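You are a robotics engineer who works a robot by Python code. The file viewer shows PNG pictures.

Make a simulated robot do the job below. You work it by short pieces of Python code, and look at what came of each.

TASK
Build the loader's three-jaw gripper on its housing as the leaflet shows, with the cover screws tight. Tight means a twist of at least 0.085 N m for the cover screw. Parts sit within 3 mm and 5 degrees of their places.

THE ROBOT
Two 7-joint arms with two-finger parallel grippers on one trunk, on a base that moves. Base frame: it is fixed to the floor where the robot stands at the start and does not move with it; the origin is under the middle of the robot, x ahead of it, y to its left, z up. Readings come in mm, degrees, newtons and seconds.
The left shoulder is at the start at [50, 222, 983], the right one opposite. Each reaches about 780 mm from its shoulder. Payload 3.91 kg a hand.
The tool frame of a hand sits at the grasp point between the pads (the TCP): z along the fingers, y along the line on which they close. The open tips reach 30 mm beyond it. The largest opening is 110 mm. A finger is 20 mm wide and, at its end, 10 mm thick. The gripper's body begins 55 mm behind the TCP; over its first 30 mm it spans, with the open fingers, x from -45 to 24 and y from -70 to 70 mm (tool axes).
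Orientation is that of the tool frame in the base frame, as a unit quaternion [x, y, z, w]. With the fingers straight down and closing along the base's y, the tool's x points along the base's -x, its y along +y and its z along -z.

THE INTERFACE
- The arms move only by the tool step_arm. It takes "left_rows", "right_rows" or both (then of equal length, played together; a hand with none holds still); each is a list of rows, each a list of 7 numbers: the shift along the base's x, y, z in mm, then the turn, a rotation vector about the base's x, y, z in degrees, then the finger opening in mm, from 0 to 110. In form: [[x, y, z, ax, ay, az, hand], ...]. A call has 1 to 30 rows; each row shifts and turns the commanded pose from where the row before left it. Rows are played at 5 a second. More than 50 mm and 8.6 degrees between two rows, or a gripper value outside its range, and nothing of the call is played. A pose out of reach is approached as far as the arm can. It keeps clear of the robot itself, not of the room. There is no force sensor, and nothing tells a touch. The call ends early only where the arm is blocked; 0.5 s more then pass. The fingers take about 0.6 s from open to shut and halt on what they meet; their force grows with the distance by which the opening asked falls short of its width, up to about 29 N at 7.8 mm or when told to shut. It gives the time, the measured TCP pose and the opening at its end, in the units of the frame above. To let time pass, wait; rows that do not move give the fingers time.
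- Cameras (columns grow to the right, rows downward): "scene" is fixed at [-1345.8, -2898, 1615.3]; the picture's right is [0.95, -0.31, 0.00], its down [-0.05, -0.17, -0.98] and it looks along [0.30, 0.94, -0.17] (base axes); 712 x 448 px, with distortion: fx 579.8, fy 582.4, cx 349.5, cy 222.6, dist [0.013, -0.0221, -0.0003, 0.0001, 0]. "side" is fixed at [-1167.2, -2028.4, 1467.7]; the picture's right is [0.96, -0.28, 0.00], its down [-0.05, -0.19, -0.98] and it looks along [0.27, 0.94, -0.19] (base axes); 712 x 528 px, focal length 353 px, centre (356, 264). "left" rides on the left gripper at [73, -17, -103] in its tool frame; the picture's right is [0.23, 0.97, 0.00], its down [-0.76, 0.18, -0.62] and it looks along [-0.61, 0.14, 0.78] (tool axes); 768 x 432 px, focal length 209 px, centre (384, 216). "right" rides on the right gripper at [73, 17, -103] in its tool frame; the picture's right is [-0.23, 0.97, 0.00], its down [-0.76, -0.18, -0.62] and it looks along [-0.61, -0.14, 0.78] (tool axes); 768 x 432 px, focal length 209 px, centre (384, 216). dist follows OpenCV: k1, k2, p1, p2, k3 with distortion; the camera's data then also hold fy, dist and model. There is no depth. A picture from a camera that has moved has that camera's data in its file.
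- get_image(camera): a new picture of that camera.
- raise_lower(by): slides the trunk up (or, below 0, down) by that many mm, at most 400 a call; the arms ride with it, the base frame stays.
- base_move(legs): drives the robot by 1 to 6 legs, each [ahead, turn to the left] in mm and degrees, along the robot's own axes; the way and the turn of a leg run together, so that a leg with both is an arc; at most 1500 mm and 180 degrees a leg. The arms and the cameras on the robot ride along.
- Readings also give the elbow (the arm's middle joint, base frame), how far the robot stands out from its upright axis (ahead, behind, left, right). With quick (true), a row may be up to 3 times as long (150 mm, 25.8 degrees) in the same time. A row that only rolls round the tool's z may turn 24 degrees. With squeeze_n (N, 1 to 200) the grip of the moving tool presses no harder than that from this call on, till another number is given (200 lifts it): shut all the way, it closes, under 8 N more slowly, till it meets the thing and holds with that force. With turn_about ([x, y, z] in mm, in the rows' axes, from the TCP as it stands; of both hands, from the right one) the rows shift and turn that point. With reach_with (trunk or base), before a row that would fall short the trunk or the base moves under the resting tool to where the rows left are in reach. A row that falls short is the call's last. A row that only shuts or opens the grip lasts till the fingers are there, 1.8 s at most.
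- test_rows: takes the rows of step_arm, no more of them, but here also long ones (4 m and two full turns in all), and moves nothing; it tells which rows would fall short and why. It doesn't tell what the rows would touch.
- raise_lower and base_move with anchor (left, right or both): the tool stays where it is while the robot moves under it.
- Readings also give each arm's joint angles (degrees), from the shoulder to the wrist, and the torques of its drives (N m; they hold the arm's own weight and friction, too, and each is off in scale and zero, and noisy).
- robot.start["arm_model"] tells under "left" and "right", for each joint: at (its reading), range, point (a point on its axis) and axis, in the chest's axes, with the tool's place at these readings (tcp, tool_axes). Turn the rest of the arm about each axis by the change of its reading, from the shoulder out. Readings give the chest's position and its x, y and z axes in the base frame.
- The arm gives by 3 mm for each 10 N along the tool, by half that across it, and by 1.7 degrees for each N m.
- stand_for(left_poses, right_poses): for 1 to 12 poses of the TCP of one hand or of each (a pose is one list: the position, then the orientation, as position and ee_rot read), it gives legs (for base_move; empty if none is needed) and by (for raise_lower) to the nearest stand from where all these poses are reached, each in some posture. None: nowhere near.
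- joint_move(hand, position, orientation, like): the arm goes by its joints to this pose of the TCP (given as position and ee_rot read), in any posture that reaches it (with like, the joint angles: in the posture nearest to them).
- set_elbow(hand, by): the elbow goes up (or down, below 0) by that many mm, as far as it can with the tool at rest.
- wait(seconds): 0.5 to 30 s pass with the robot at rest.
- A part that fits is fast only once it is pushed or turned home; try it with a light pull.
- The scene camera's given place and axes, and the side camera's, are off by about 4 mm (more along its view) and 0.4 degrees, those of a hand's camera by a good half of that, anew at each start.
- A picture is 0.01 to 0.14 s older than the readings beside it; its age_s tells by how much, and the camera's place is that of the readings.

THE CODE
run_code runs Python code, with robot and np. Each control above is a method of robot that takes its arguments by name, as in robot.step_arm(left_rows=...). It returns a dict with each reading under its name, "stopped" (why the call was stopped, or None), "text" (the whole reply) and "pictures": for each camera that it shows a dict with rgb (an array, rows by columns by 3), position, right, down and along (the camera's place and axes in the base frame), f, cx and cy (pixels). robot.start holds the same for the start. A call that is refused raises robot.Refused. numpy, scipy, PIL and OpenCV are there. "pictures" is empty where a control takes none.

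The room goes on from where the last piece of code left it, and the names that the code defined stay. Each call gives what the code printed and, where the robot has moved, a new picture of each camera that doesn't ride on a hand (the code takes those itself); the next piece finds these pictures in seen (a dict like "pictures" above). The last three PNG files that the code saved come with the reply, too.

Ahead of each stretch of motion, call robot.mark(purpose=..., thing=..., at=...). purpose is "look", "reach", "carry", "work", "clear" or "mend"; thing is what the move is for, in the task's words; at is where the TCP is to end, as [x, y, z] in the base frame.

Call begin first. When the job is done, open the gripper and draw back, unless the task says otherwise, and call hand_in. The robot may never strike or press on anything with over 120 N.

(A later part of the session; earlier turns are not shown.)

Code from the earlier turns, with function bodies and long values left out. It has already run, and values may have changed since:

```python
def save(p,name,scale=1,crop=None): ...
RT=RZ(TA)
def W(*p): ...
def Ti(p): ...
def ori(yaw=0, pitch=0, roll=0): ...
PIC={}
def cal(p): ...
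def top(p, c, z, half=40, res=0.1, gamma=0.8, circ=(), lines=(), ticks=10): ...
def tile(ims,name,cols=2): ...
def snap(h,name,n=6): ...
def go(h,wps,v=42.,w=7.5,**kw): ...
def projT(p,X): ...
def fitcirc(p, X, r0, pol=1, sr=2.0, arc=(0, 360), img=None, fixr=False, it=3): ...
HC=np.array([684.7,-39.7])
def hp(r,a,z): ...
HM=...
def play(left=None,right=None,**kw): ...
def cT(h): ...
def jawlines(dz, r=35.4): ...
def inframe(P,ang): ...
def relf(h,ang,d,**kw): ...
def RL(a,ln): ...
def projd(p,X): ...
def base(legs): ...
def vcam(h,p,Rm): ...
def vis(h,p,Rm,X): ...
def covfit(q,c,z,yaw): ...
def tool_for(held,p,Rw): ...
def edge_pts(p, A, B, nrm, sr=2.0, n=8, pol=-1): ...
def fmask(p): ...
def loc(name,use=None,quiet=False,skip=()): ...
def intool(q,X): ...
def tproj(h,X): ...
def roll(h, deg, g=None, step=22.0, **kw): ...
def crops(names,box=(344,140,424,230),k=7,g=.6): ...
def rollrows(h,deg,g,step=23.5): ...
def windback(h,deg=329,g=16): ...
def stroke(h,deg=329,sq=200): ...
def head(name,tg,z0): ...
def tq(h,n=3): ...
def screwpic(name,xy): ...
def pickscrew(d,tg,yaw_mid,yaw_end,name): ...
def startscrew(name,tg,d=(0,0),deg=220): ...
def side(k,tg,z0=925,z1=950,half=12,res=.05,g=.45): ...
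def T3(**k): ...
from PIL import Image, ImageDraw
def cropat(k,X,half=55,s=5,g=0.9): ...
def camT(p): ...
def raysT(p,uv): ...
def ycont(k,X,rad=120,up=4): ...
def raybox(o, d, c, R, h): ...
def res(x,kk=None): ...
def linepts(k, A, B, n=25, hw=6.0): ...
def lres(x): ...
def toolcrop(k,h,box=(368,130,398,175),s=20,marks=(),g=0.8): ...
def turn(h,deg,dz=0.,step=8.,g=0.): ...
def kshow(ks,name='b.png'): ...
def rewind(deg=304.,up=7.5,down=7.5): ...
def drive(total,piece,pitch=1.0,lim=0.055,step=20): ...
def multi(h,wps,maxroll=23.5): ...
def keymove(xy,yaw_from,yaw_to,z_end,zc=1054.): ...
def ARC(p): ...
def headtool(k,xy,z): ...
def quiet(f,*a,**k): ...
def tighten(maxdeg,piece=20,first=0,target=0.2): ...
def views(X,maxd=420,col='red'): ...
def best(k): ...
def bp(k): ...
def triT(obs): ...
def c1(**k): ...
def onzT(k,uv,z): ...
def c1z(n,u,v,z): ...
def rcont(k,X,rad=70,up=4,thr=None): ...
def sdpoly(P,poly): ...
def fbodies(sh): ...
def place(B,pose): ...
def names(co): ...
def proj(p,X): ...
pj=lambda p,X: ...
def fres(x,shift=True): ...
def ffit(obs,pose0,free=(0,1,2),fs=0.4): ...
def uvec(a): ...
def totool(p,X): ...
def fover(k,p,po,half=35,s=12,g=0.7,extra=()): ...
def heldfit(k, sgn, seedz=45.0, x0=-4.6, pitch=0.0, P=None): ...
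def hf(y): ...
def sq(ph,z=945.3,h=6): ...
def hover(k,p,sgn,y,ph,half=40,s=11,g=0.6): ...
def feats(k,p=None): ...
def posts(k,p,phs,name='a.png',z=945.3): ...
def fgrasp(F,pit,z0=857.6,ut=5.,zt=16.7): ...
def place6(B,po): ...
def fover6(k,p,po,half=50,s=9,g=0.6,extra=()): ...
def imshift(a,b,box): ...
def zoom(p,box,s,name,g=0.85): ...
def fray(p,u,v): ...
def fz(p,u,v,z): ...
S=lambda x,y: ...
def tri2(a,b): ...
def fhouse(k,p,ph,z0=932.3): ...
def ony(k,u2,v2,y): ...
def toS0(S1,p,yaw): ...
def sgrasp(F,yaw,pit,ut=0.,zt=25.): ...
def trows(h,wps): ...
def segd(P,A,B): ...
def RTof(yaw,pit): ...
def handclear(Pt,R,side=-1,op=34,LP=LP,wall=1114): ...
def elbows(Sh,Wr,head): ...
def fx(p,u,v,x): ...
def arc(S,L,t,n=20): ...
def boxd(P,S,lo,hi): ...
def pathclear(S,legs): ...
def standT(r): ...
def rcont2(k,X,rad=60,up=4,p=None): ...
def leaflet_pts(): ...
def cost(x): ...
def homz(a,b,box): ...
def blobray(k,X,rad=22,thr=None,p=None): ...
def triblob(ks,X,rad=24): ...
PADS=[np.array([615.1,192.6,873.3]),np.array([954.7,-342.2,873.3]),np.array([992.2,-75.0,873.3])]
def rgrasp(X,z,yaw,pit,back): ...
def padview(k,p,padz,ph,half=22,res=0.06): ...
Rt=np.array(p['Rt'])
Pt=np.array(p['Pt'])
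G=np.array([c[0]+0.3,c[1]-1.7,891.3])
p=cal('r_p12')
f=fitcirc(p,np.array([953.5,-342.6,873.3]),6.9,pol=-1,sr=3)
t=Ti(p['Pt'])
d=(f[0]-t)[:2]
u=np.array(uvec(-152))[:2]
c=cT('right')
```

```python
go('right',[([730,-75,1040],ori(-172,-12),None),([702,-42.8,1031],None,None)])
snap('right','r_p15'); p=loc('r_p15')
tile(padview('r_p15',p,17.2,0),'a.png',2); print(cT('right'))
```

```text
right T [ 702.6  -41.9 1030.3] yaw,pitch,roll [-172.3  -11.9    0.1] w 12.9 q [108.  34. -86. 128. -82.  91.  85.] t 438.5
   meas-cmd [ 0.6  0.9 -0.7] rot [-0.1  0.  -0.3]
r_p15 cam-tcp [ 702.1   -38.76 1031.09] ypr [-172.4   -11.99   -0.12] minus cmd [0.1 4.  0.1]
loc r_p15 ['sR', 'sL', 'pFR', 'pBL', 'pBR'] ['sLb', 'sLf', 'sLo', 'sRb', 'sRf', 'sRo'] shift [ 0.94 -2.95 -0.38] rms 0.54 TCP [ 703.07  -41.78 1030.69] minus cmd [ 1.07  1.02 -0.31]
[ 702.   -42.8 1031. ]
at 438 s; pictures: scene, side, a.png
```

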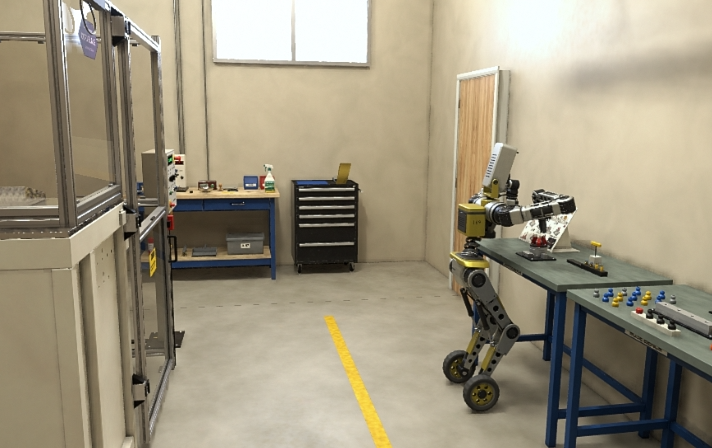

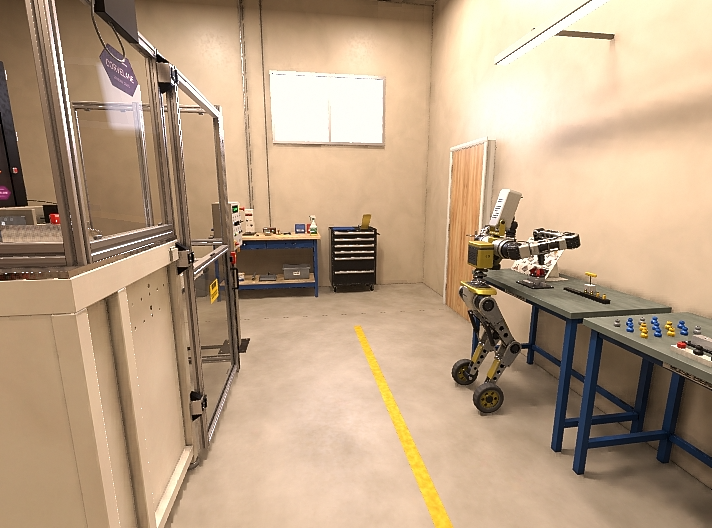

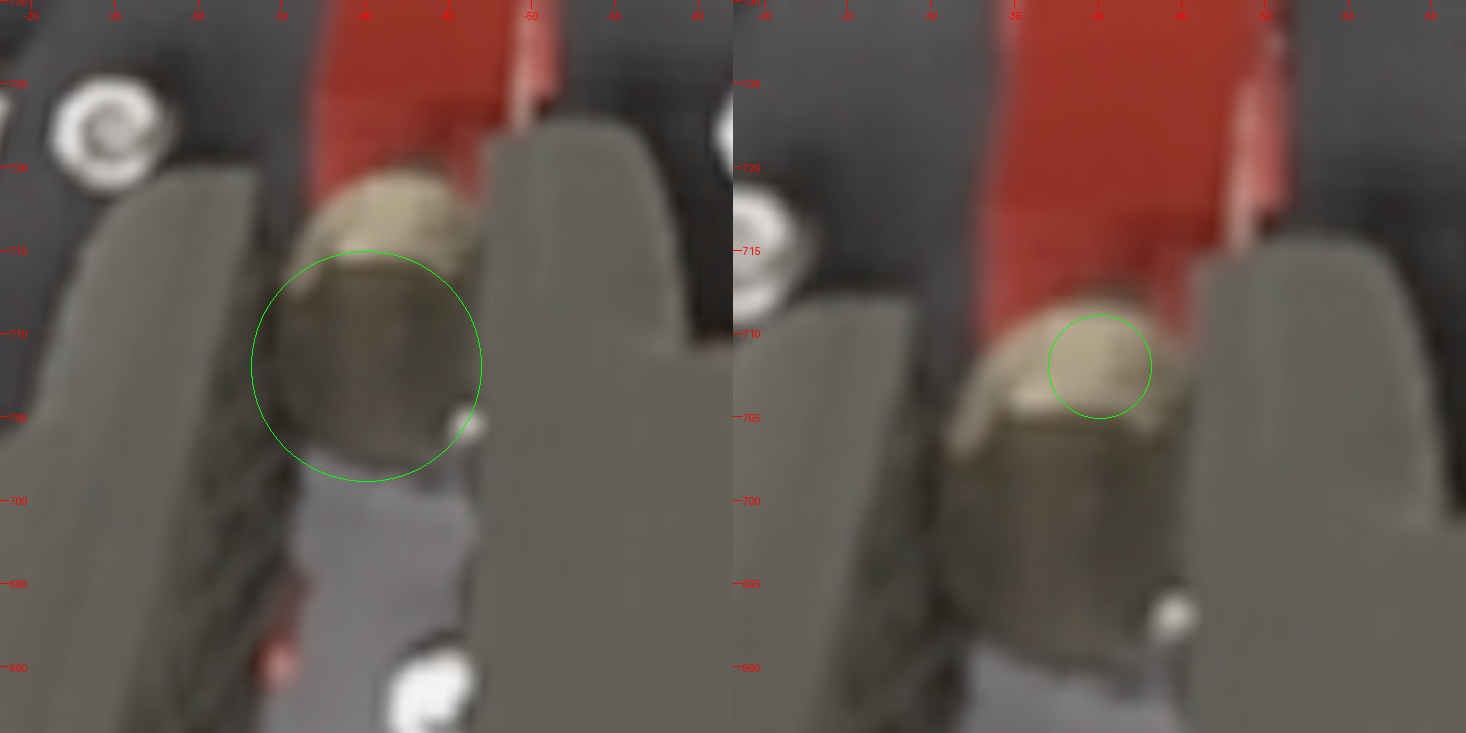

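```python
c=cT('right')
go('right',[(c+[0.1,0.7,-6],None,None),(c+[0.1,0.7,-18.5],None,None)],v=5)
snap('right','r_p16'); p=loc('r_p16')
tile(padview('r_p16',p,17.2,0),'a.png',2); print(cT('right'))
```

```text
right T [ 701.6  -41.  1014.8] yaw,pitch,roll [-172.2  -11.9   -0.1] w 12.9 q [107.  34. -89. 129. -84.  88.  86.] t 439.8
   meas-cmd [-0.5  1.1  2.3] rot [ 0.1  0.1 -0.1]
r_p16 cam-tcp [ 701.25  -39.47 1014.37] ypr [-172.22  -11.99   -0.05] minus cmd [-0.9  2.6  1.9]
loc r_p16 ['sR', 'sL', 'pFR', 'pBL', 'pBR'] ['sLb', 'sLf', 'sLo', 'sRb', 'sRf', 'sRo'] shift [ 1.74 -1.1  -0.54] rms 0.58 TCP [ 703.02  -40.65 1013.8 ] minus cmd [0.92 1.45 1.3 ]
[ 702.1  -42.1 1012.5]
at 440 s; pictures: scene, side, a.png
```

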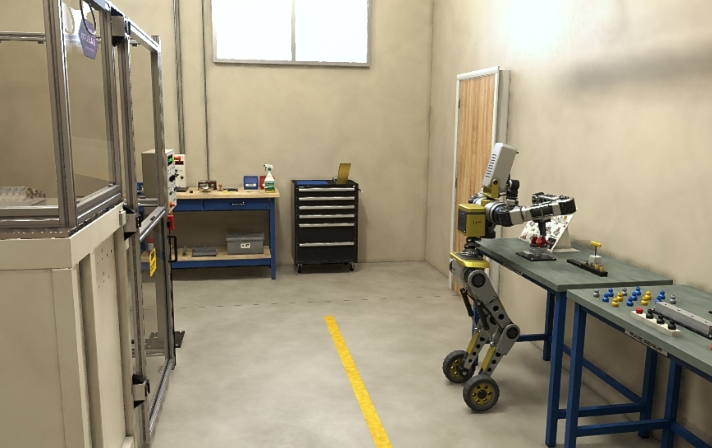

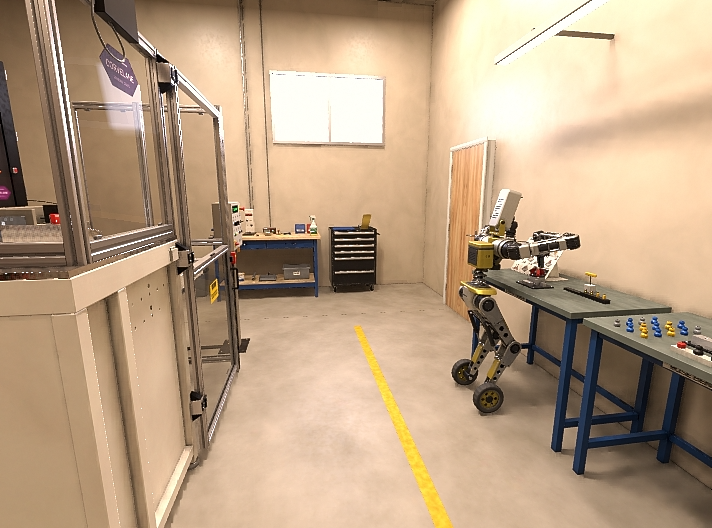

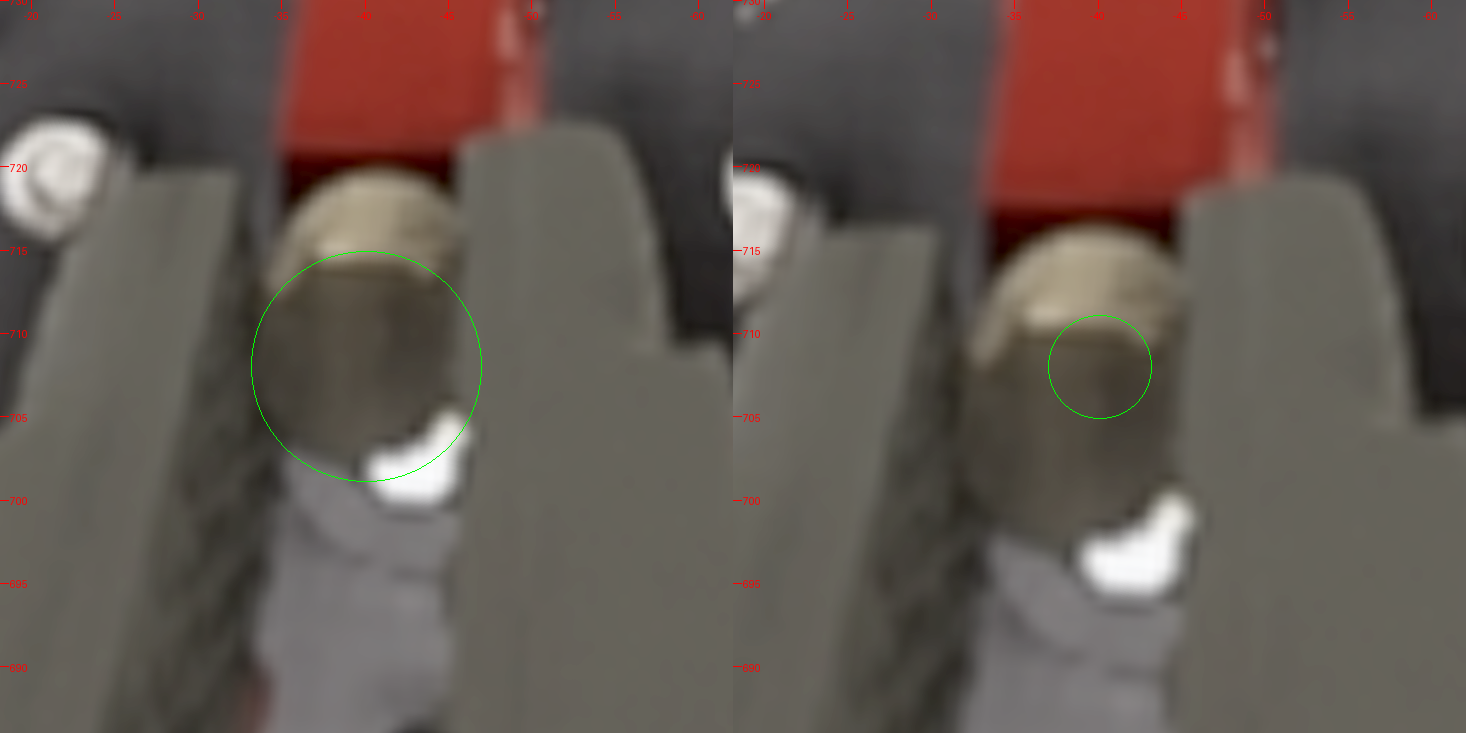

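```python
c=cT('right')
robot.mark(purpose='work',thing='press the pad home on its pin',at=list(W(c[0],c[1],1006.5)))
go('right',[([c[0],c[1]-0.1,1001.0],None,None)],v=2.5)
snap('right','r_p17'); p=loc('r_p17')
tile(padview('r_p17',p,17.2,0),'a.png',2); print(cT('right'))
```

```text
right T [ 701.8  -39.7 1007.1] yaw,pitch,roll [-172.2  -12.3   -0.1] w 12.9 q [106.  34. -90. 130. -86.  88.  87.] t 441.1
   meas-cmd [-0.3  2.5  6.1] rot [ 0.1 -0.3 -0.1]
r_p17 cam-tcp [ 701.75  -38.25 1007.17] ypr [-172.44  -12.24   -0.13] minus cmd [-0.3  3.9  6.2]
loc r_p17 ['sR', 'sL', 'pFR', 'pBL', 'pBR'] ['sLb', 'sLf', 'sLo', 'sRb', 'sRf', 'sRo'] shift [ 1.04 -2.11 -0.77] rms 0.66 TCP [ 702.83  -40.5  1006.37] minus cmd [0.73 1.7  5.37]
[ 702.1  -42.2 1001. ]
at 441 s; pictures: scene, side, a.png
```

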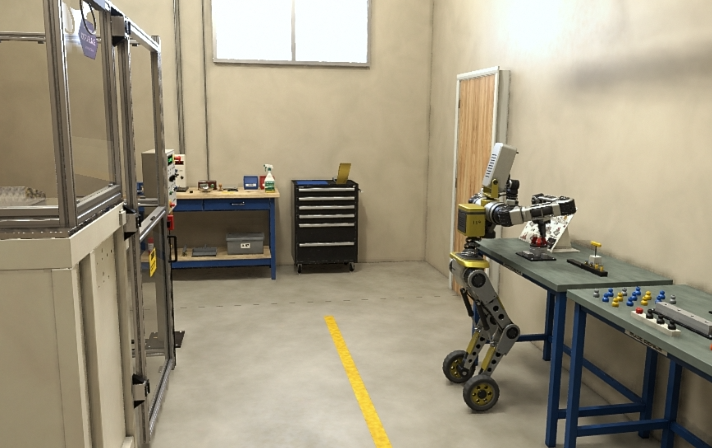

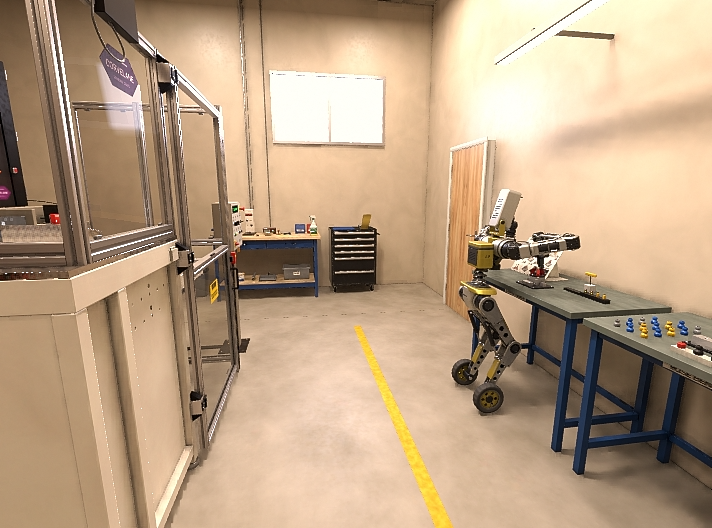

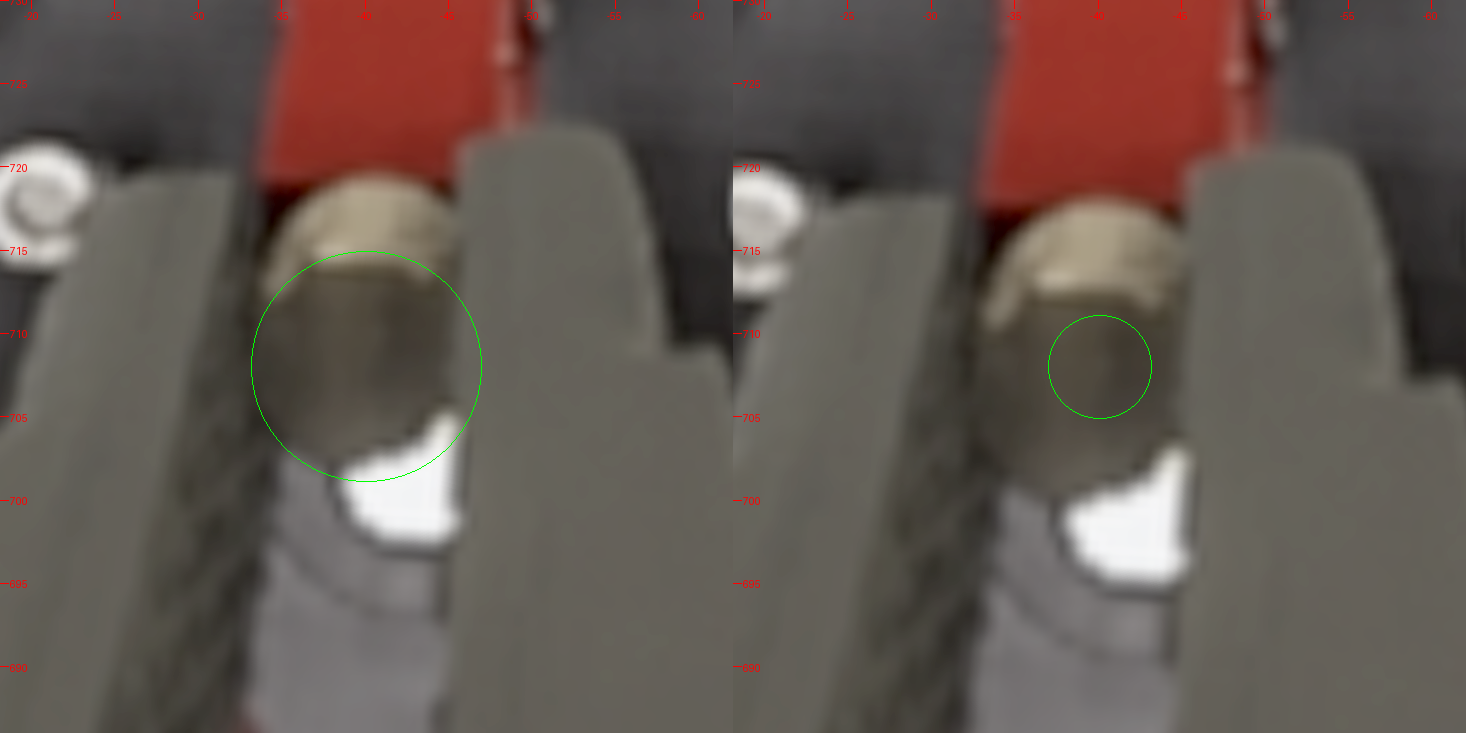

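```python
c=cT('right')
robot.mark(purpose='work',thing='light pull on the pad',at=list(W(c[0],c[1],1009)))
go('right',[([c[0],c[1],1009.6],None,None)],v=4.5)
snap('right','r_p18'); p=loc('r_p18')
for X in([805,-352,895],[805,-447,895]):
    res=[]
    for k in PIC:
        try:
            q=cal(k); uv=np.array(projT(q,np.array(X,float))).ravel(); d=np.linalg.norm(Ti(q['position'])-X)
            if (W(*X)-q['position'])@q['along']>0 and 20<uv[0]<750 and 10<uv[1]<260 and d<420: res.append((round(d),k,uv.round()))
        except Exception as e: pass
    print(X,sorted(res,key=lambda a:a[0])[:14])
```

```text
right T [ 703.2  -40.9 1007.4] yaw,pitch,roll [-172.   -11.7   -0.1] w 12.9 q [106.  34. -90. 129. -85.  88.  86.] t 442.0
   meas-cmd [ 1.1  1.3 -2.2] rot [ 0.   0.3 -0. ]
r_p18 cam-tcp [ 701.23  -39.5  1008.21] ypr [-172.14  -11.6    -0.02] minus cmd [-0.9  2.7 -1.4]
loc r_p18 ['sR', 'sL', 'pFR', 'pBL', 'pBR'] ['sLb', 'sLf', 'sLo', 'sRb', 'sRf', 'sRo'] shift [ 2.67 -1.3  -1.07] rms 0.49 TCP [ 703.95  -40.84 1007.11] minus cmd [ 1.85  1.36 -2.49]
[805, -352, 895] [(171, 'r_v2g', array([432., 256.])), (182, 'r_v1', array([426., 238.])), (202, 'r_pg', array([536., 184.])), (202, 'r_pg2', array([536., 185.])), (209, 'r_u1', array([476., 254.])), (234, 'r_piston2', array([505., 170.])), (249, 'r_jA', array([396., 250.])), (270, 'r_park2', array([361., 141.])), (287, 'r_piston', array([460., 217.])), (289, 'r_p14', array([379., 226.])), (290, 'r_park', array([400., 181.])), (296, 'r_k39', array([323., 244.])), (304, 'r_k38', array([327., 236.])), (315, 'r_k4', array([327., 231.]))]
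[805, -447, 895] [(204, 'r_pg', array([430., 238.])), (204, 'r_pg2', array([430., 239.])), (239, 'r_piston2', array([420., 217.])), (305, 'r_p14', array([446., 237.])), (311, 'r_piston', array([400., 248.])), (312, 'r_park2', array([315., 187.])), (330, 'r_park', array([354., 217.])), (378, 'r_c1', array([628., 239.])), (405, 'r_p4', array([628., 199.]))]
at 442 s; pictures: scene, side
```

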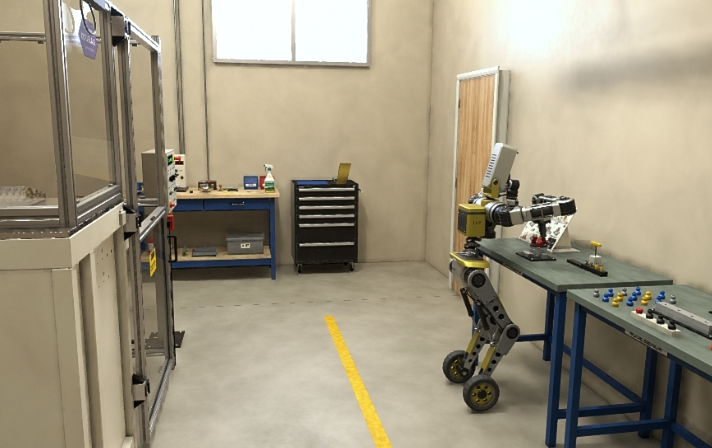

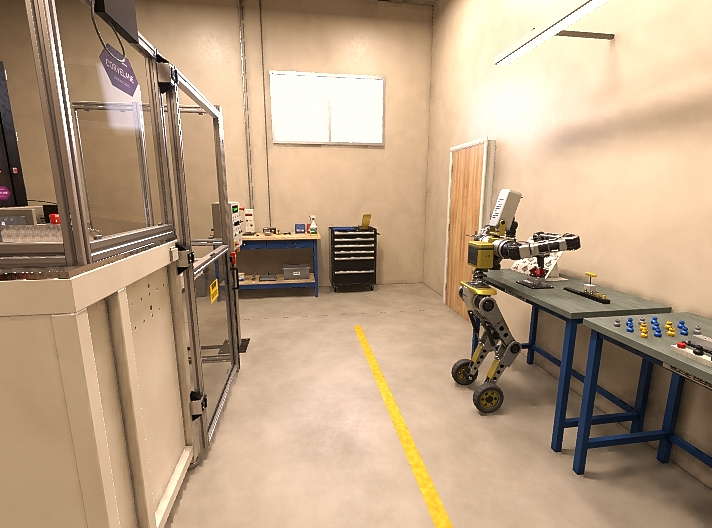

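```python
ks=['r_pg','r_piston2','r_park2','r_park','r_v1','r_k5','l_p11','r_c1']
tile([cropat(k,[805,-395,895],80,3) for k in ks],'a.png',4)
print([ (k) for k in PIC])
```

```text
['pl', 'pr', 'pl1', 'pr1', 'la', 'lb', 'l_spring', 'r_piston', 'r_pg', 'r_piston2', 'r_pg2', 'r_h1', 'r_h2', 'r_h3', 'r_h4', 'r_h5', 'r_h6', 'l_sg', 'r_jA', 'l_sg2', 'l_s1', 'l_s2', 'l_s3', 'l_b1', 'l_b2', 'l_b3', 'l_b4', 'l_b5', 'l_jB', 'r_jA2', 'l_jB2', 'l_jB3', 'r_jA3', 'r_jA4', 'r_jA5', 'r_jA6', 'r_jA7', 'r_jA8', 'l_jB4', 'l_jB5', 'l_jB6', 'l_jB7', 'l_jC', 'l_jC2', 'l_jC3', 'l_jC4', 'l_jC5', 'l_jC6', 'l_jC8', 'r_park', 'r_park2', 'l_park2', 'r_c1', 'r_c2', 'r_c3', 'r_c4', 'r_c5', 'r_c6', 'r_c7', 'r_c8', 'r_s1', 'r_s2', 'r_s3', 'r_s4', 'r_s5', 'r_s6', 'r_s7', 'r_s8', 'r_s9', 'r_t1', 'r_t2', 'r_t3', 'r_t4', 'r_u1', 'r_u2g', 'r_u2', 'r_u3a', 'r_u3b', 'r_u3c', 'r_v1', 'r_v2g', 'r_v2', 'r_v3a', 'r_v3b', 'r_v3c', 'r_k1', 'r_k2', 'r_k3', 'r_k4', 'r_k5', 'r_k6', 'r_k7', 'r_k8', 'r_k9', 'r_k10', 'r_k11', 'r_k12', 'r_k13', 'r_k14', 'r_k15', 'r_k16', 'r_k17', 'r_k18', 'r_k19', 'r_k20', 'r_k21', 'r_k22', 'r_k23', 'r_k24', 'r_k25', 'r_k26', 'r_k27', 'r_k28', 'r_k29', 'r_k30', 'r_k310', 'r_k320', 'r_k311', 'r_k321', 'r_k33', 'r_k34', 'r_k35', 'r_k36', 'r_k37', 'r_k38', 'r_k39', 'r_k40', 'r_f1', 'r_f2', 'r_f3', 'r_f4', 'r_f5', 'r_f6', 'r_f7', 'r_f8', 'r_g1', 'r_g2', 'r_g3', 'r_g4', 'r_g5', 'r_g6', 'r_g9', 'r_g10', 'r_g7', 'r_g8', 'r_g11', 'r_g12', 'r_g13', 'r_g14', 'r_g15', 'r_g16', 'l_e1', 'l_e2', 'l_e3', 'l_e4', 'l_e5', 'l_e6', 'l_e7', 'l_e8', 'l_e9', 'l_f1', 'l_f2', 'l_f3', 'l_f4', 'l_f5', 'l_f6', 'l_f7', 'l_f8', 'l_p1', 'r_p1', 'l_p2', 'r_p2', 'l_p3', 'r_p3', 'l_p4', 'r_p4', 'l_p5', 'l_p6', 'l_p7', 'l_p8', 'l_p9', 'l_p10', 'l_p11', 'r_p5', 'r_p6', 'r_p7', 'r_p8', 'r_p9', 'r_p10', 'r_p11', 'r_p12', 'r_p13',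 'r_p14', 'r_p15', 'r_p16', 'r_p17', 'r_p18']
at 442 s; pictures: a.png
```

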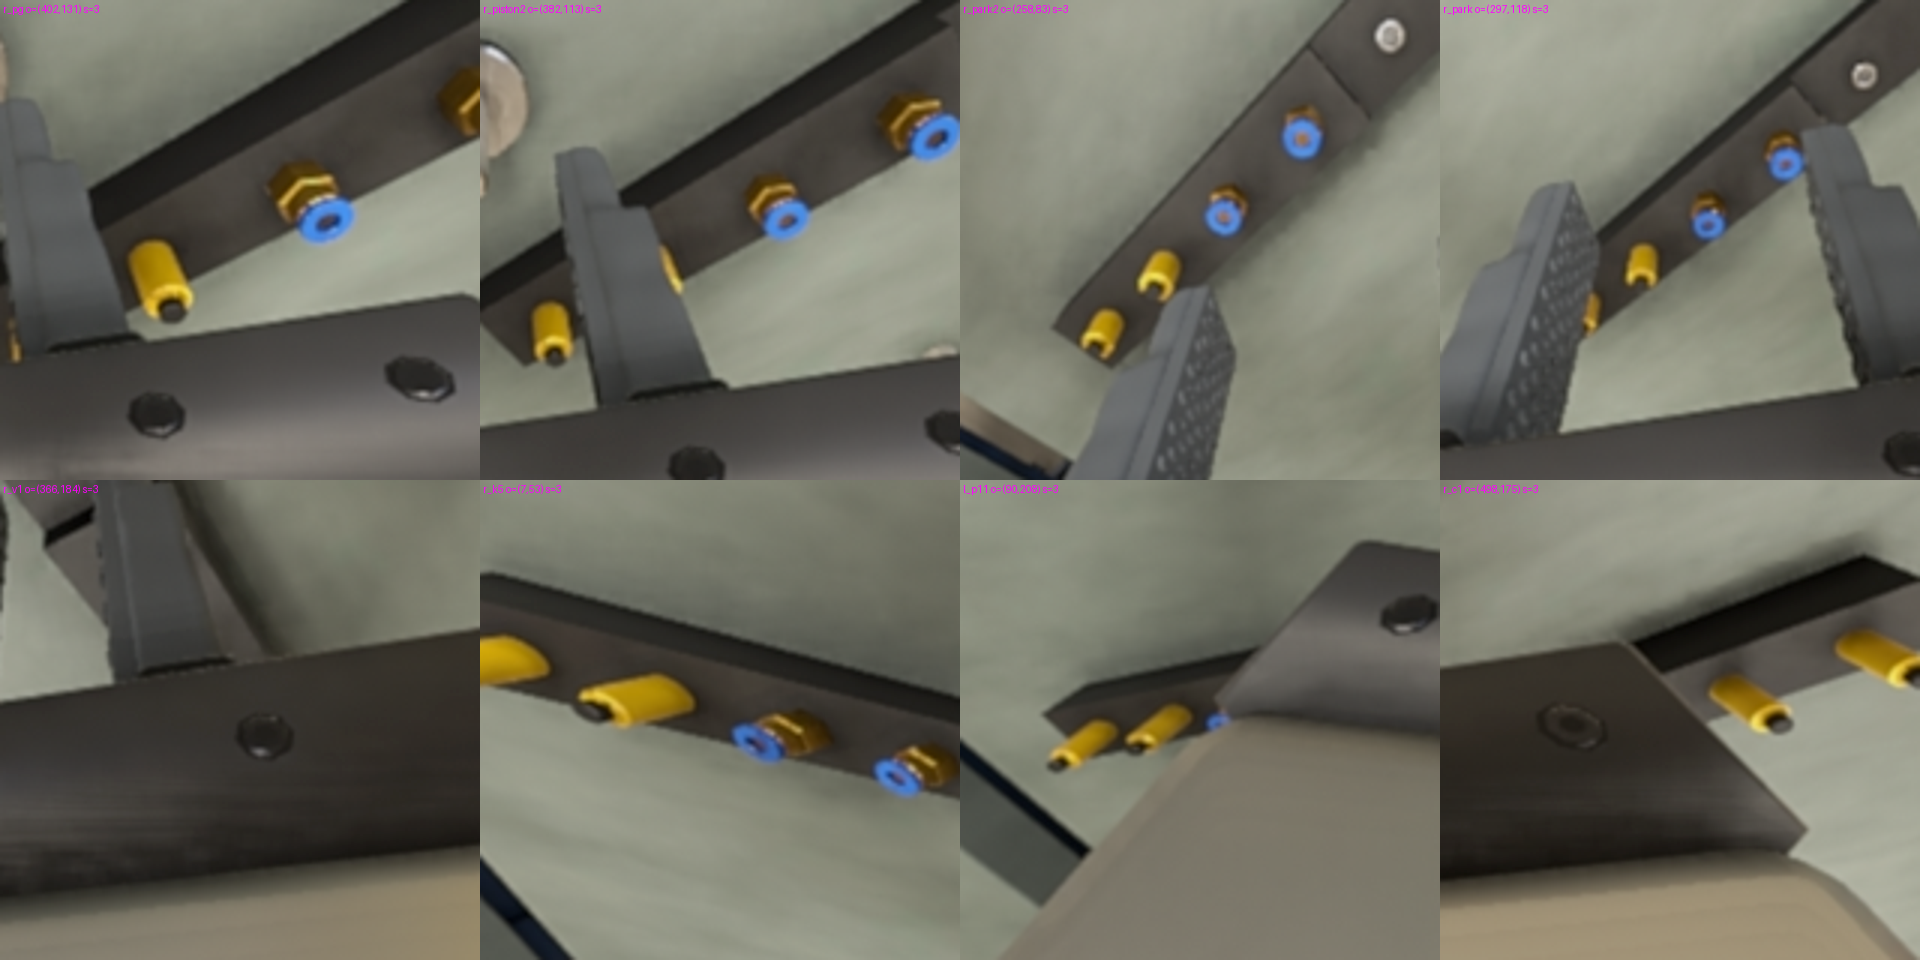

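```python
def uvof(k,x,y,col,row,X=[805,-395,895],half=80,s=3):
    uv=np.array(projT(cal(k),np.array(X,float))).ravel()
    return (int(uv[0])-half+(x-480*col)/s-0.5,int(uv[1])-half+(y-480*row)/s-0.5)
P_={'F2':{'r_pg':(326,219,0,0),'r_piston2':(786,219,1,0),'r_park2':(1224,216,2,0),'r_park':(1708,224,3,0),'r_k5':(758,742,1,1)},
 'F1':{'r_piston2':(934,138,1,0),'r_park2':(1302,139,2,0),'r_park':(1785,163,3,0),'r_k5':(897,777,1,1)},
 'S1':{'r_pg':(172,311,0,0),'r_park2':(1155,293,2,0),'r_k5':(592,712,1,1),'l_p11':(1135,749,2,1),'r_c1':(1779,723,3,1)},
 'S2':{'r_piston2':(555,357,1,0),'r_park2':(1097,350,2,0),'l_p11':(1055,766,2,1)}}
for n,d in P_.items():
    print(n,triT({k:uvof(k,*v) for k,v in d.items()}))
p=cal('l_p11')
im=Image.fromarray(PIC['l_p11']['rgb'].astype(np.uint8)).crop((430,150,768,330)).rotate(180).resize((338*5,180*5),Image.BICUBIC); im.save('a.png')
im=Image.fromarray(PIC['l_p5']['rgb'].astype(np.uint8)).crop((430,160,768,340)).rotate(180).resize((338*5,180*5),Image.BICUBIC); im.save('b.png')
```

```text
F2 (array([ 801.99, -375.12,  903.76]), [0.03, 0.3, 0.23, 0.87, 1.05])
F1 (array([ 802.39, -330.5 ,  903.53]), [0.38, 0.14, 1.17, 1.18])
S1 (array([ 803.3 , -420.15,  908.39]), [0.29, 1.26, 0.92, 0.32, 1.45])
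S2 (array([ 802.62, -465.08,  908.87]), [0.29, 0.14, 0.2])
at 442 s; pictures: a.png, b.png
```

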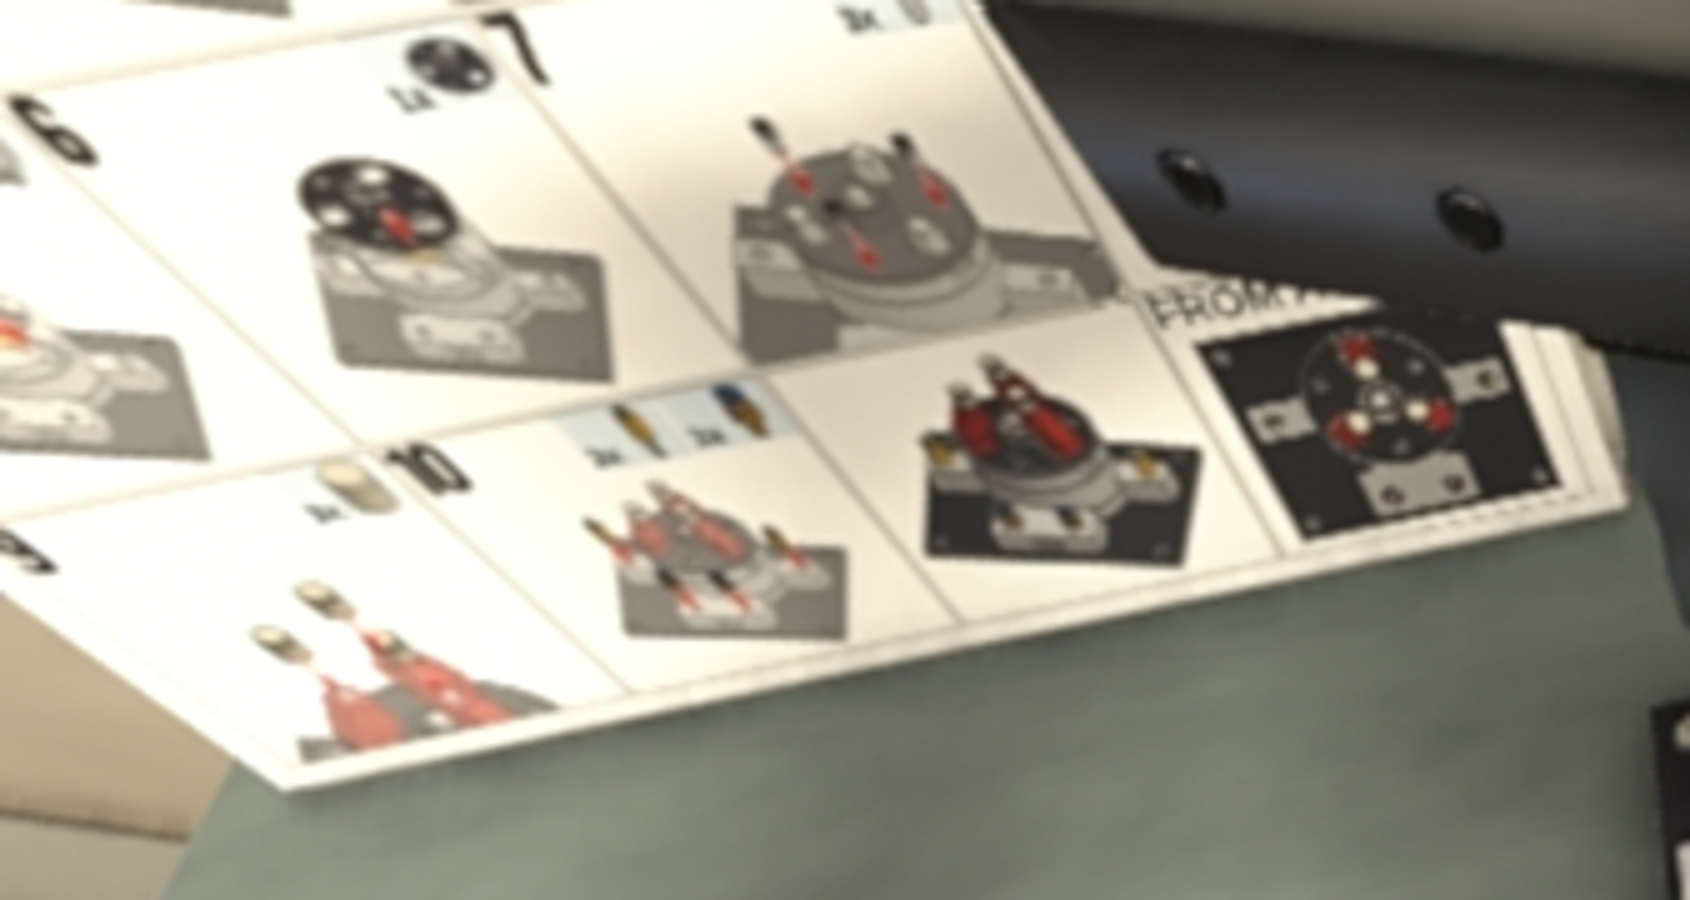

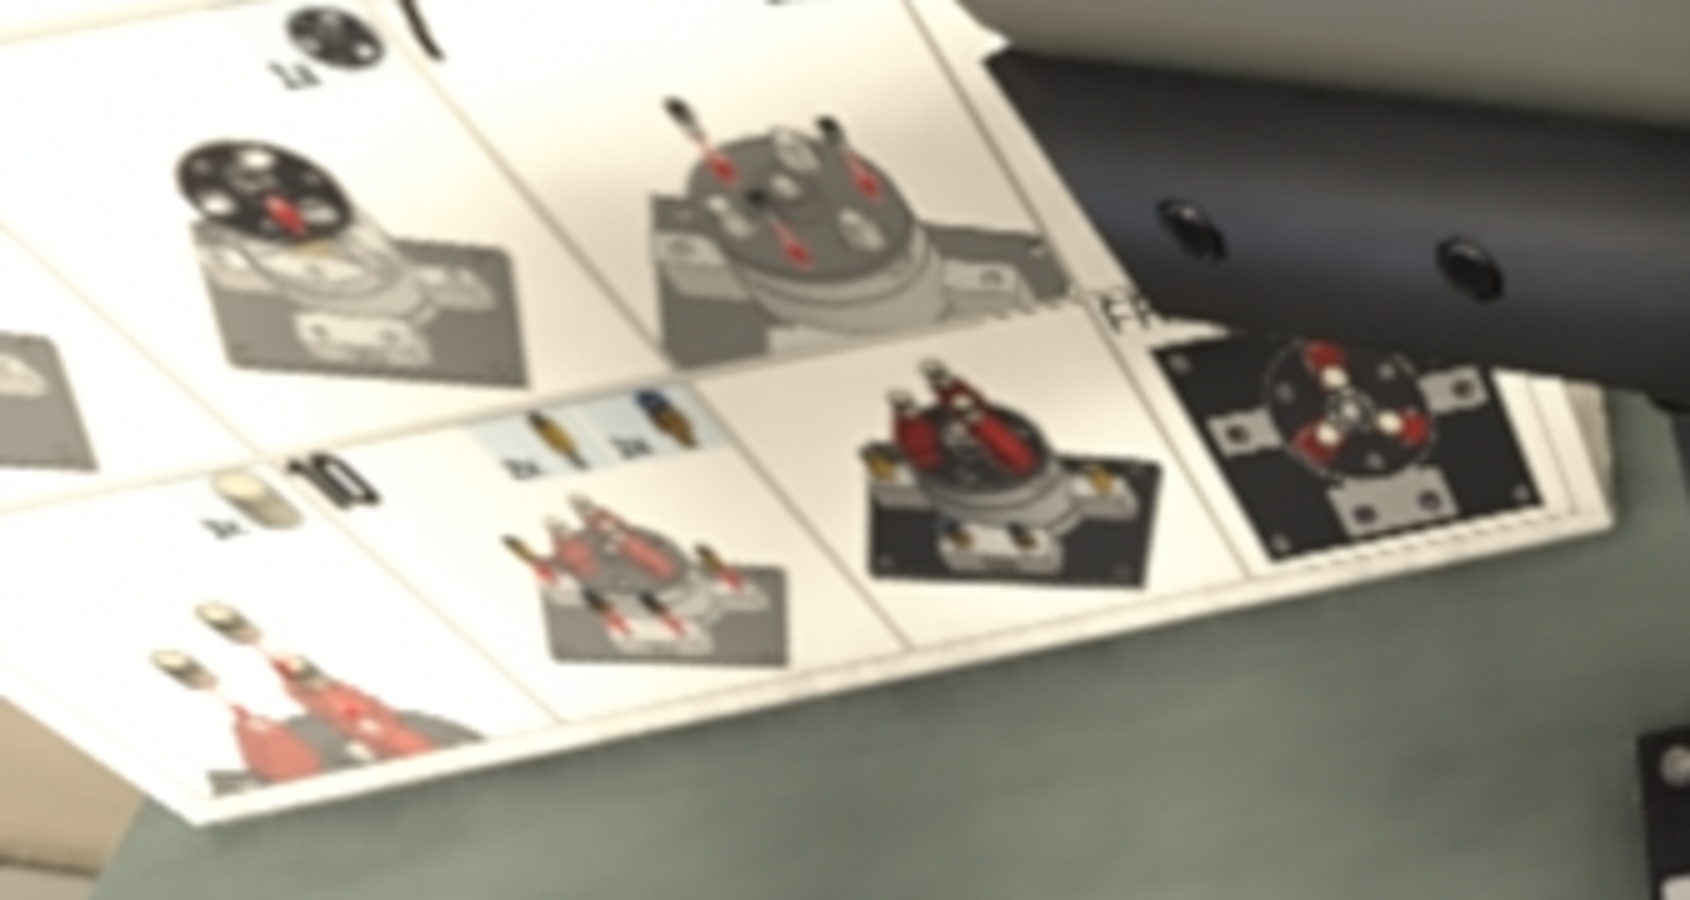

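```python
import cv2
RK={'F1':np.array([802.4,-330.3,903.6]),'F2':np.array([802.2,-375.1,903.6]),'S1':np.array([802.8,-420.1,908.6]),'S2':np.array([802.6,-465.1,908.6])}
def sideview(k,X,z0,z1,half=14,res=0.075,g=0.8):
    p=cal(k); o=Ti(p['position']); d=np.array(X[:2])-o[:2]; D=np.linalg.norm(d); d/=D; e=np.array([d[1],-d[0],0])
    s=np.arange(-half,half,res); z=np.arange(z1,z0,-res); S,Z=np.meshgrid(s,z)
    P=np.stack([X[0]+S*e[0],X[1]+S*e[1],Z],-1).reshape(-1,3)
    Pb=P@RT.T-np.array(p['position']); zc=Pb@np.array(p['along'])
    u=(p['cx']+p['f']*(Pb@np.array(p['right']))/zc); v=(p['cy']+p['f']*(Pb@np.array(p['down']))/zc)
    u0=np.array(projT(p,P[0])).ravel(); du=u0-[u[0],v[0]]
    im=cv2.remap(PIC[k]['rgb'].astype(np.float32),(u+du[0]).reshape(S.shape).astype(np.float32),(v+du[1]).reshape(S.shape).astype(np.float32),cv2.INTER_CUBIC)
    im=Image.fromarray(((np.clip(im,0,255)/255)**g*255).astype(np.uint8)); dr=ImageDraw.Draw(im)
    for zz in range(int(np.ceil(z0/5)*5),int(z1),5): y=(z1-zz)/res; dr.line((0,y,12,y),fill=(255,0,0)); dr.text((14,y-5),str(zz),fill=(255,0,0))
    for ss in range(-int(half//5*5),int(half),5): x=(ss+half)/res; dr.line((x,im.height-12,x,im.height),fill=(255,0,0))
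    el=np.degrees(np.arctan2(o[2]-X[2],D)); dr.text((60,3),f'{k} el={el:.0f} tan={np.tan(np.radians(el)):.2f}',fill=(255,0,255))
    return im
ims=[sideview(k,RK[n],860,920) for k,n in(('r_k5','F2'),('r_pg','F2'),('r_k5','S1'),('r_pg','S1'),('l_p11','S2'))]
tile(ims,'a.png',5)
```

```text
at 442 s; pictures: a.png
```

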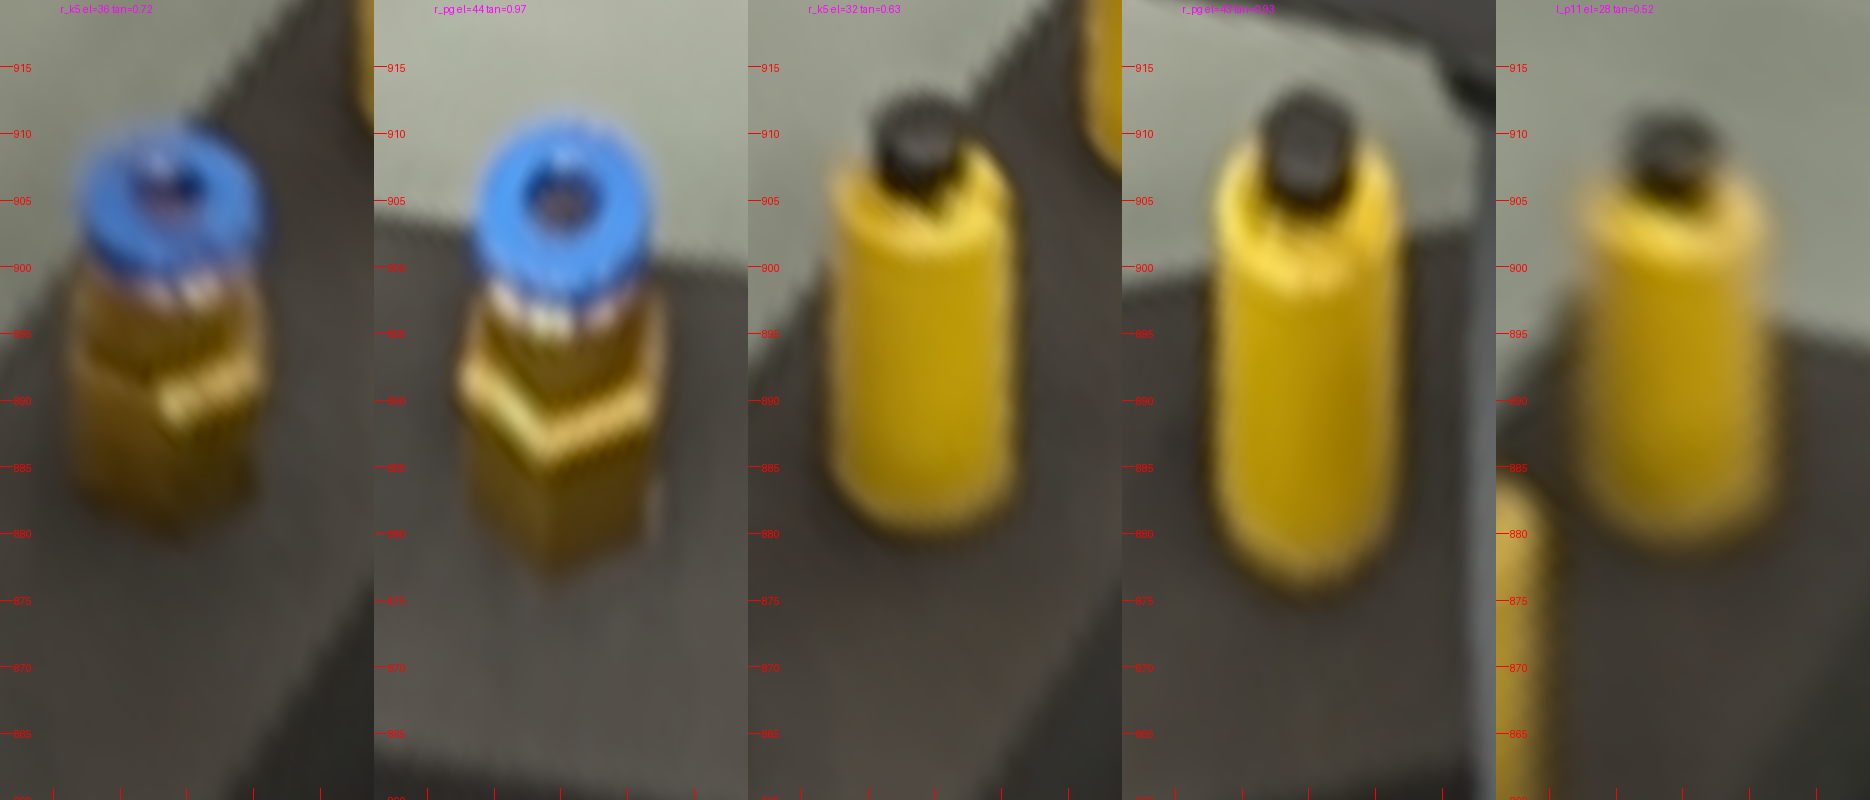

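```python
c=cT('right'); yaw=-130
G=rgrasp(RK['S1'],896,yaw,-12,22); print(G, HM)
wps=[([c[0],c[1],1045],None,26),([785,-385,1010],ori(yaw,-12),28),(G+[0,0,42],None,28)]
t=trows('right',wps+[(G,None,28)]); print(t)
if 'every row' in t:
    robot.mark(purpose='clear',thing='pad',at=list(W(c[0],c[1],1045)))
    play(right=[[0,0,-1,0,0,0,26]])
    go('right',wps[:1],v=20)
    snap('right','r_q0'); p=loc('r_q0')
    tile([cropat('r_q0',[690,-40,983],45,8),top(p,HC[:2],990,half=50,res=0.14,ticks=10)],'a.png',2)
    robot.mark(purpose='reach',thing='sensor',at=list(W(*G)))
    go('right',wps[1:])
    snap('right','r_q1'); save(PIC['r_q1'],'b.png',2)
```

```text
[ 799.86 -423.6   917.52] {'fR': (array([614.7, -61.8, 888.6]), 4.5), 'fL': (array([614.7, -17.6, 888.6]), 4.5), 'sR': (array([ 684.7, -111.7,  892.6]), 4.4), 'sL': (array([684.7,  32.3, 892.6]), 4.4)}
every row is in reach
right T [ 703.4  -40.4 1008.9] yaw,pitch,roll [-172.   -11.7   -0.1] w 25.9 q [106.  34. -90. 129. -85.  88.  86.] t 442.8
   meas-cmd [1.3 1.8 0.3] rot [ 0.   0.3 -0. ]
right T [ 702.4  -39.5 1046.3] yaw,pitch,roll [-172.   -11.7   -0.1] w 25.9 q [110.  34. -85. 126. -79.  92.  84.] t 443.7
   meas-cmd [0.3 2.7 1.3] rot [ 0.   0.3 -0. ]
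r_q0 cam-tcp [ 701.88  -39.2  1046.  ] ypr [-172.2   -11.73   -0.05] minus cmd [-0.2  3.   1. ]
loc r_q0 ['sR', 'sL', 'pFR', 'pBL', 'pBR'] ['sLb', 'sLo', 'sRb', 'sRf', 'sRo'] shift [ 1.37 -0.43 -0.83] rms 0.58 TCP [ 703.28  -39.73 1045.14] minus cmd [1.18 2.47 0.14]
right T [ 799.  -422.2  959.4] yaw,pitch,roll [-130.3  -11.9   -0.2] w 28.2 q [ 89.  80. -85.  88. -82.  86. -42.] t 446.5
   meas-cmd [-0.8  1.4 -0.1] rot [ 0.1  0.2 -0.3]
r_q1 cam-tcp [ 797.77 -420.76  959.97] ypr [-130.4   -11.92   -0.2 ] minus cmd [-2.1  2.8  0.5]
at 446 s; pictures: scene, side, a.png, b.png
```

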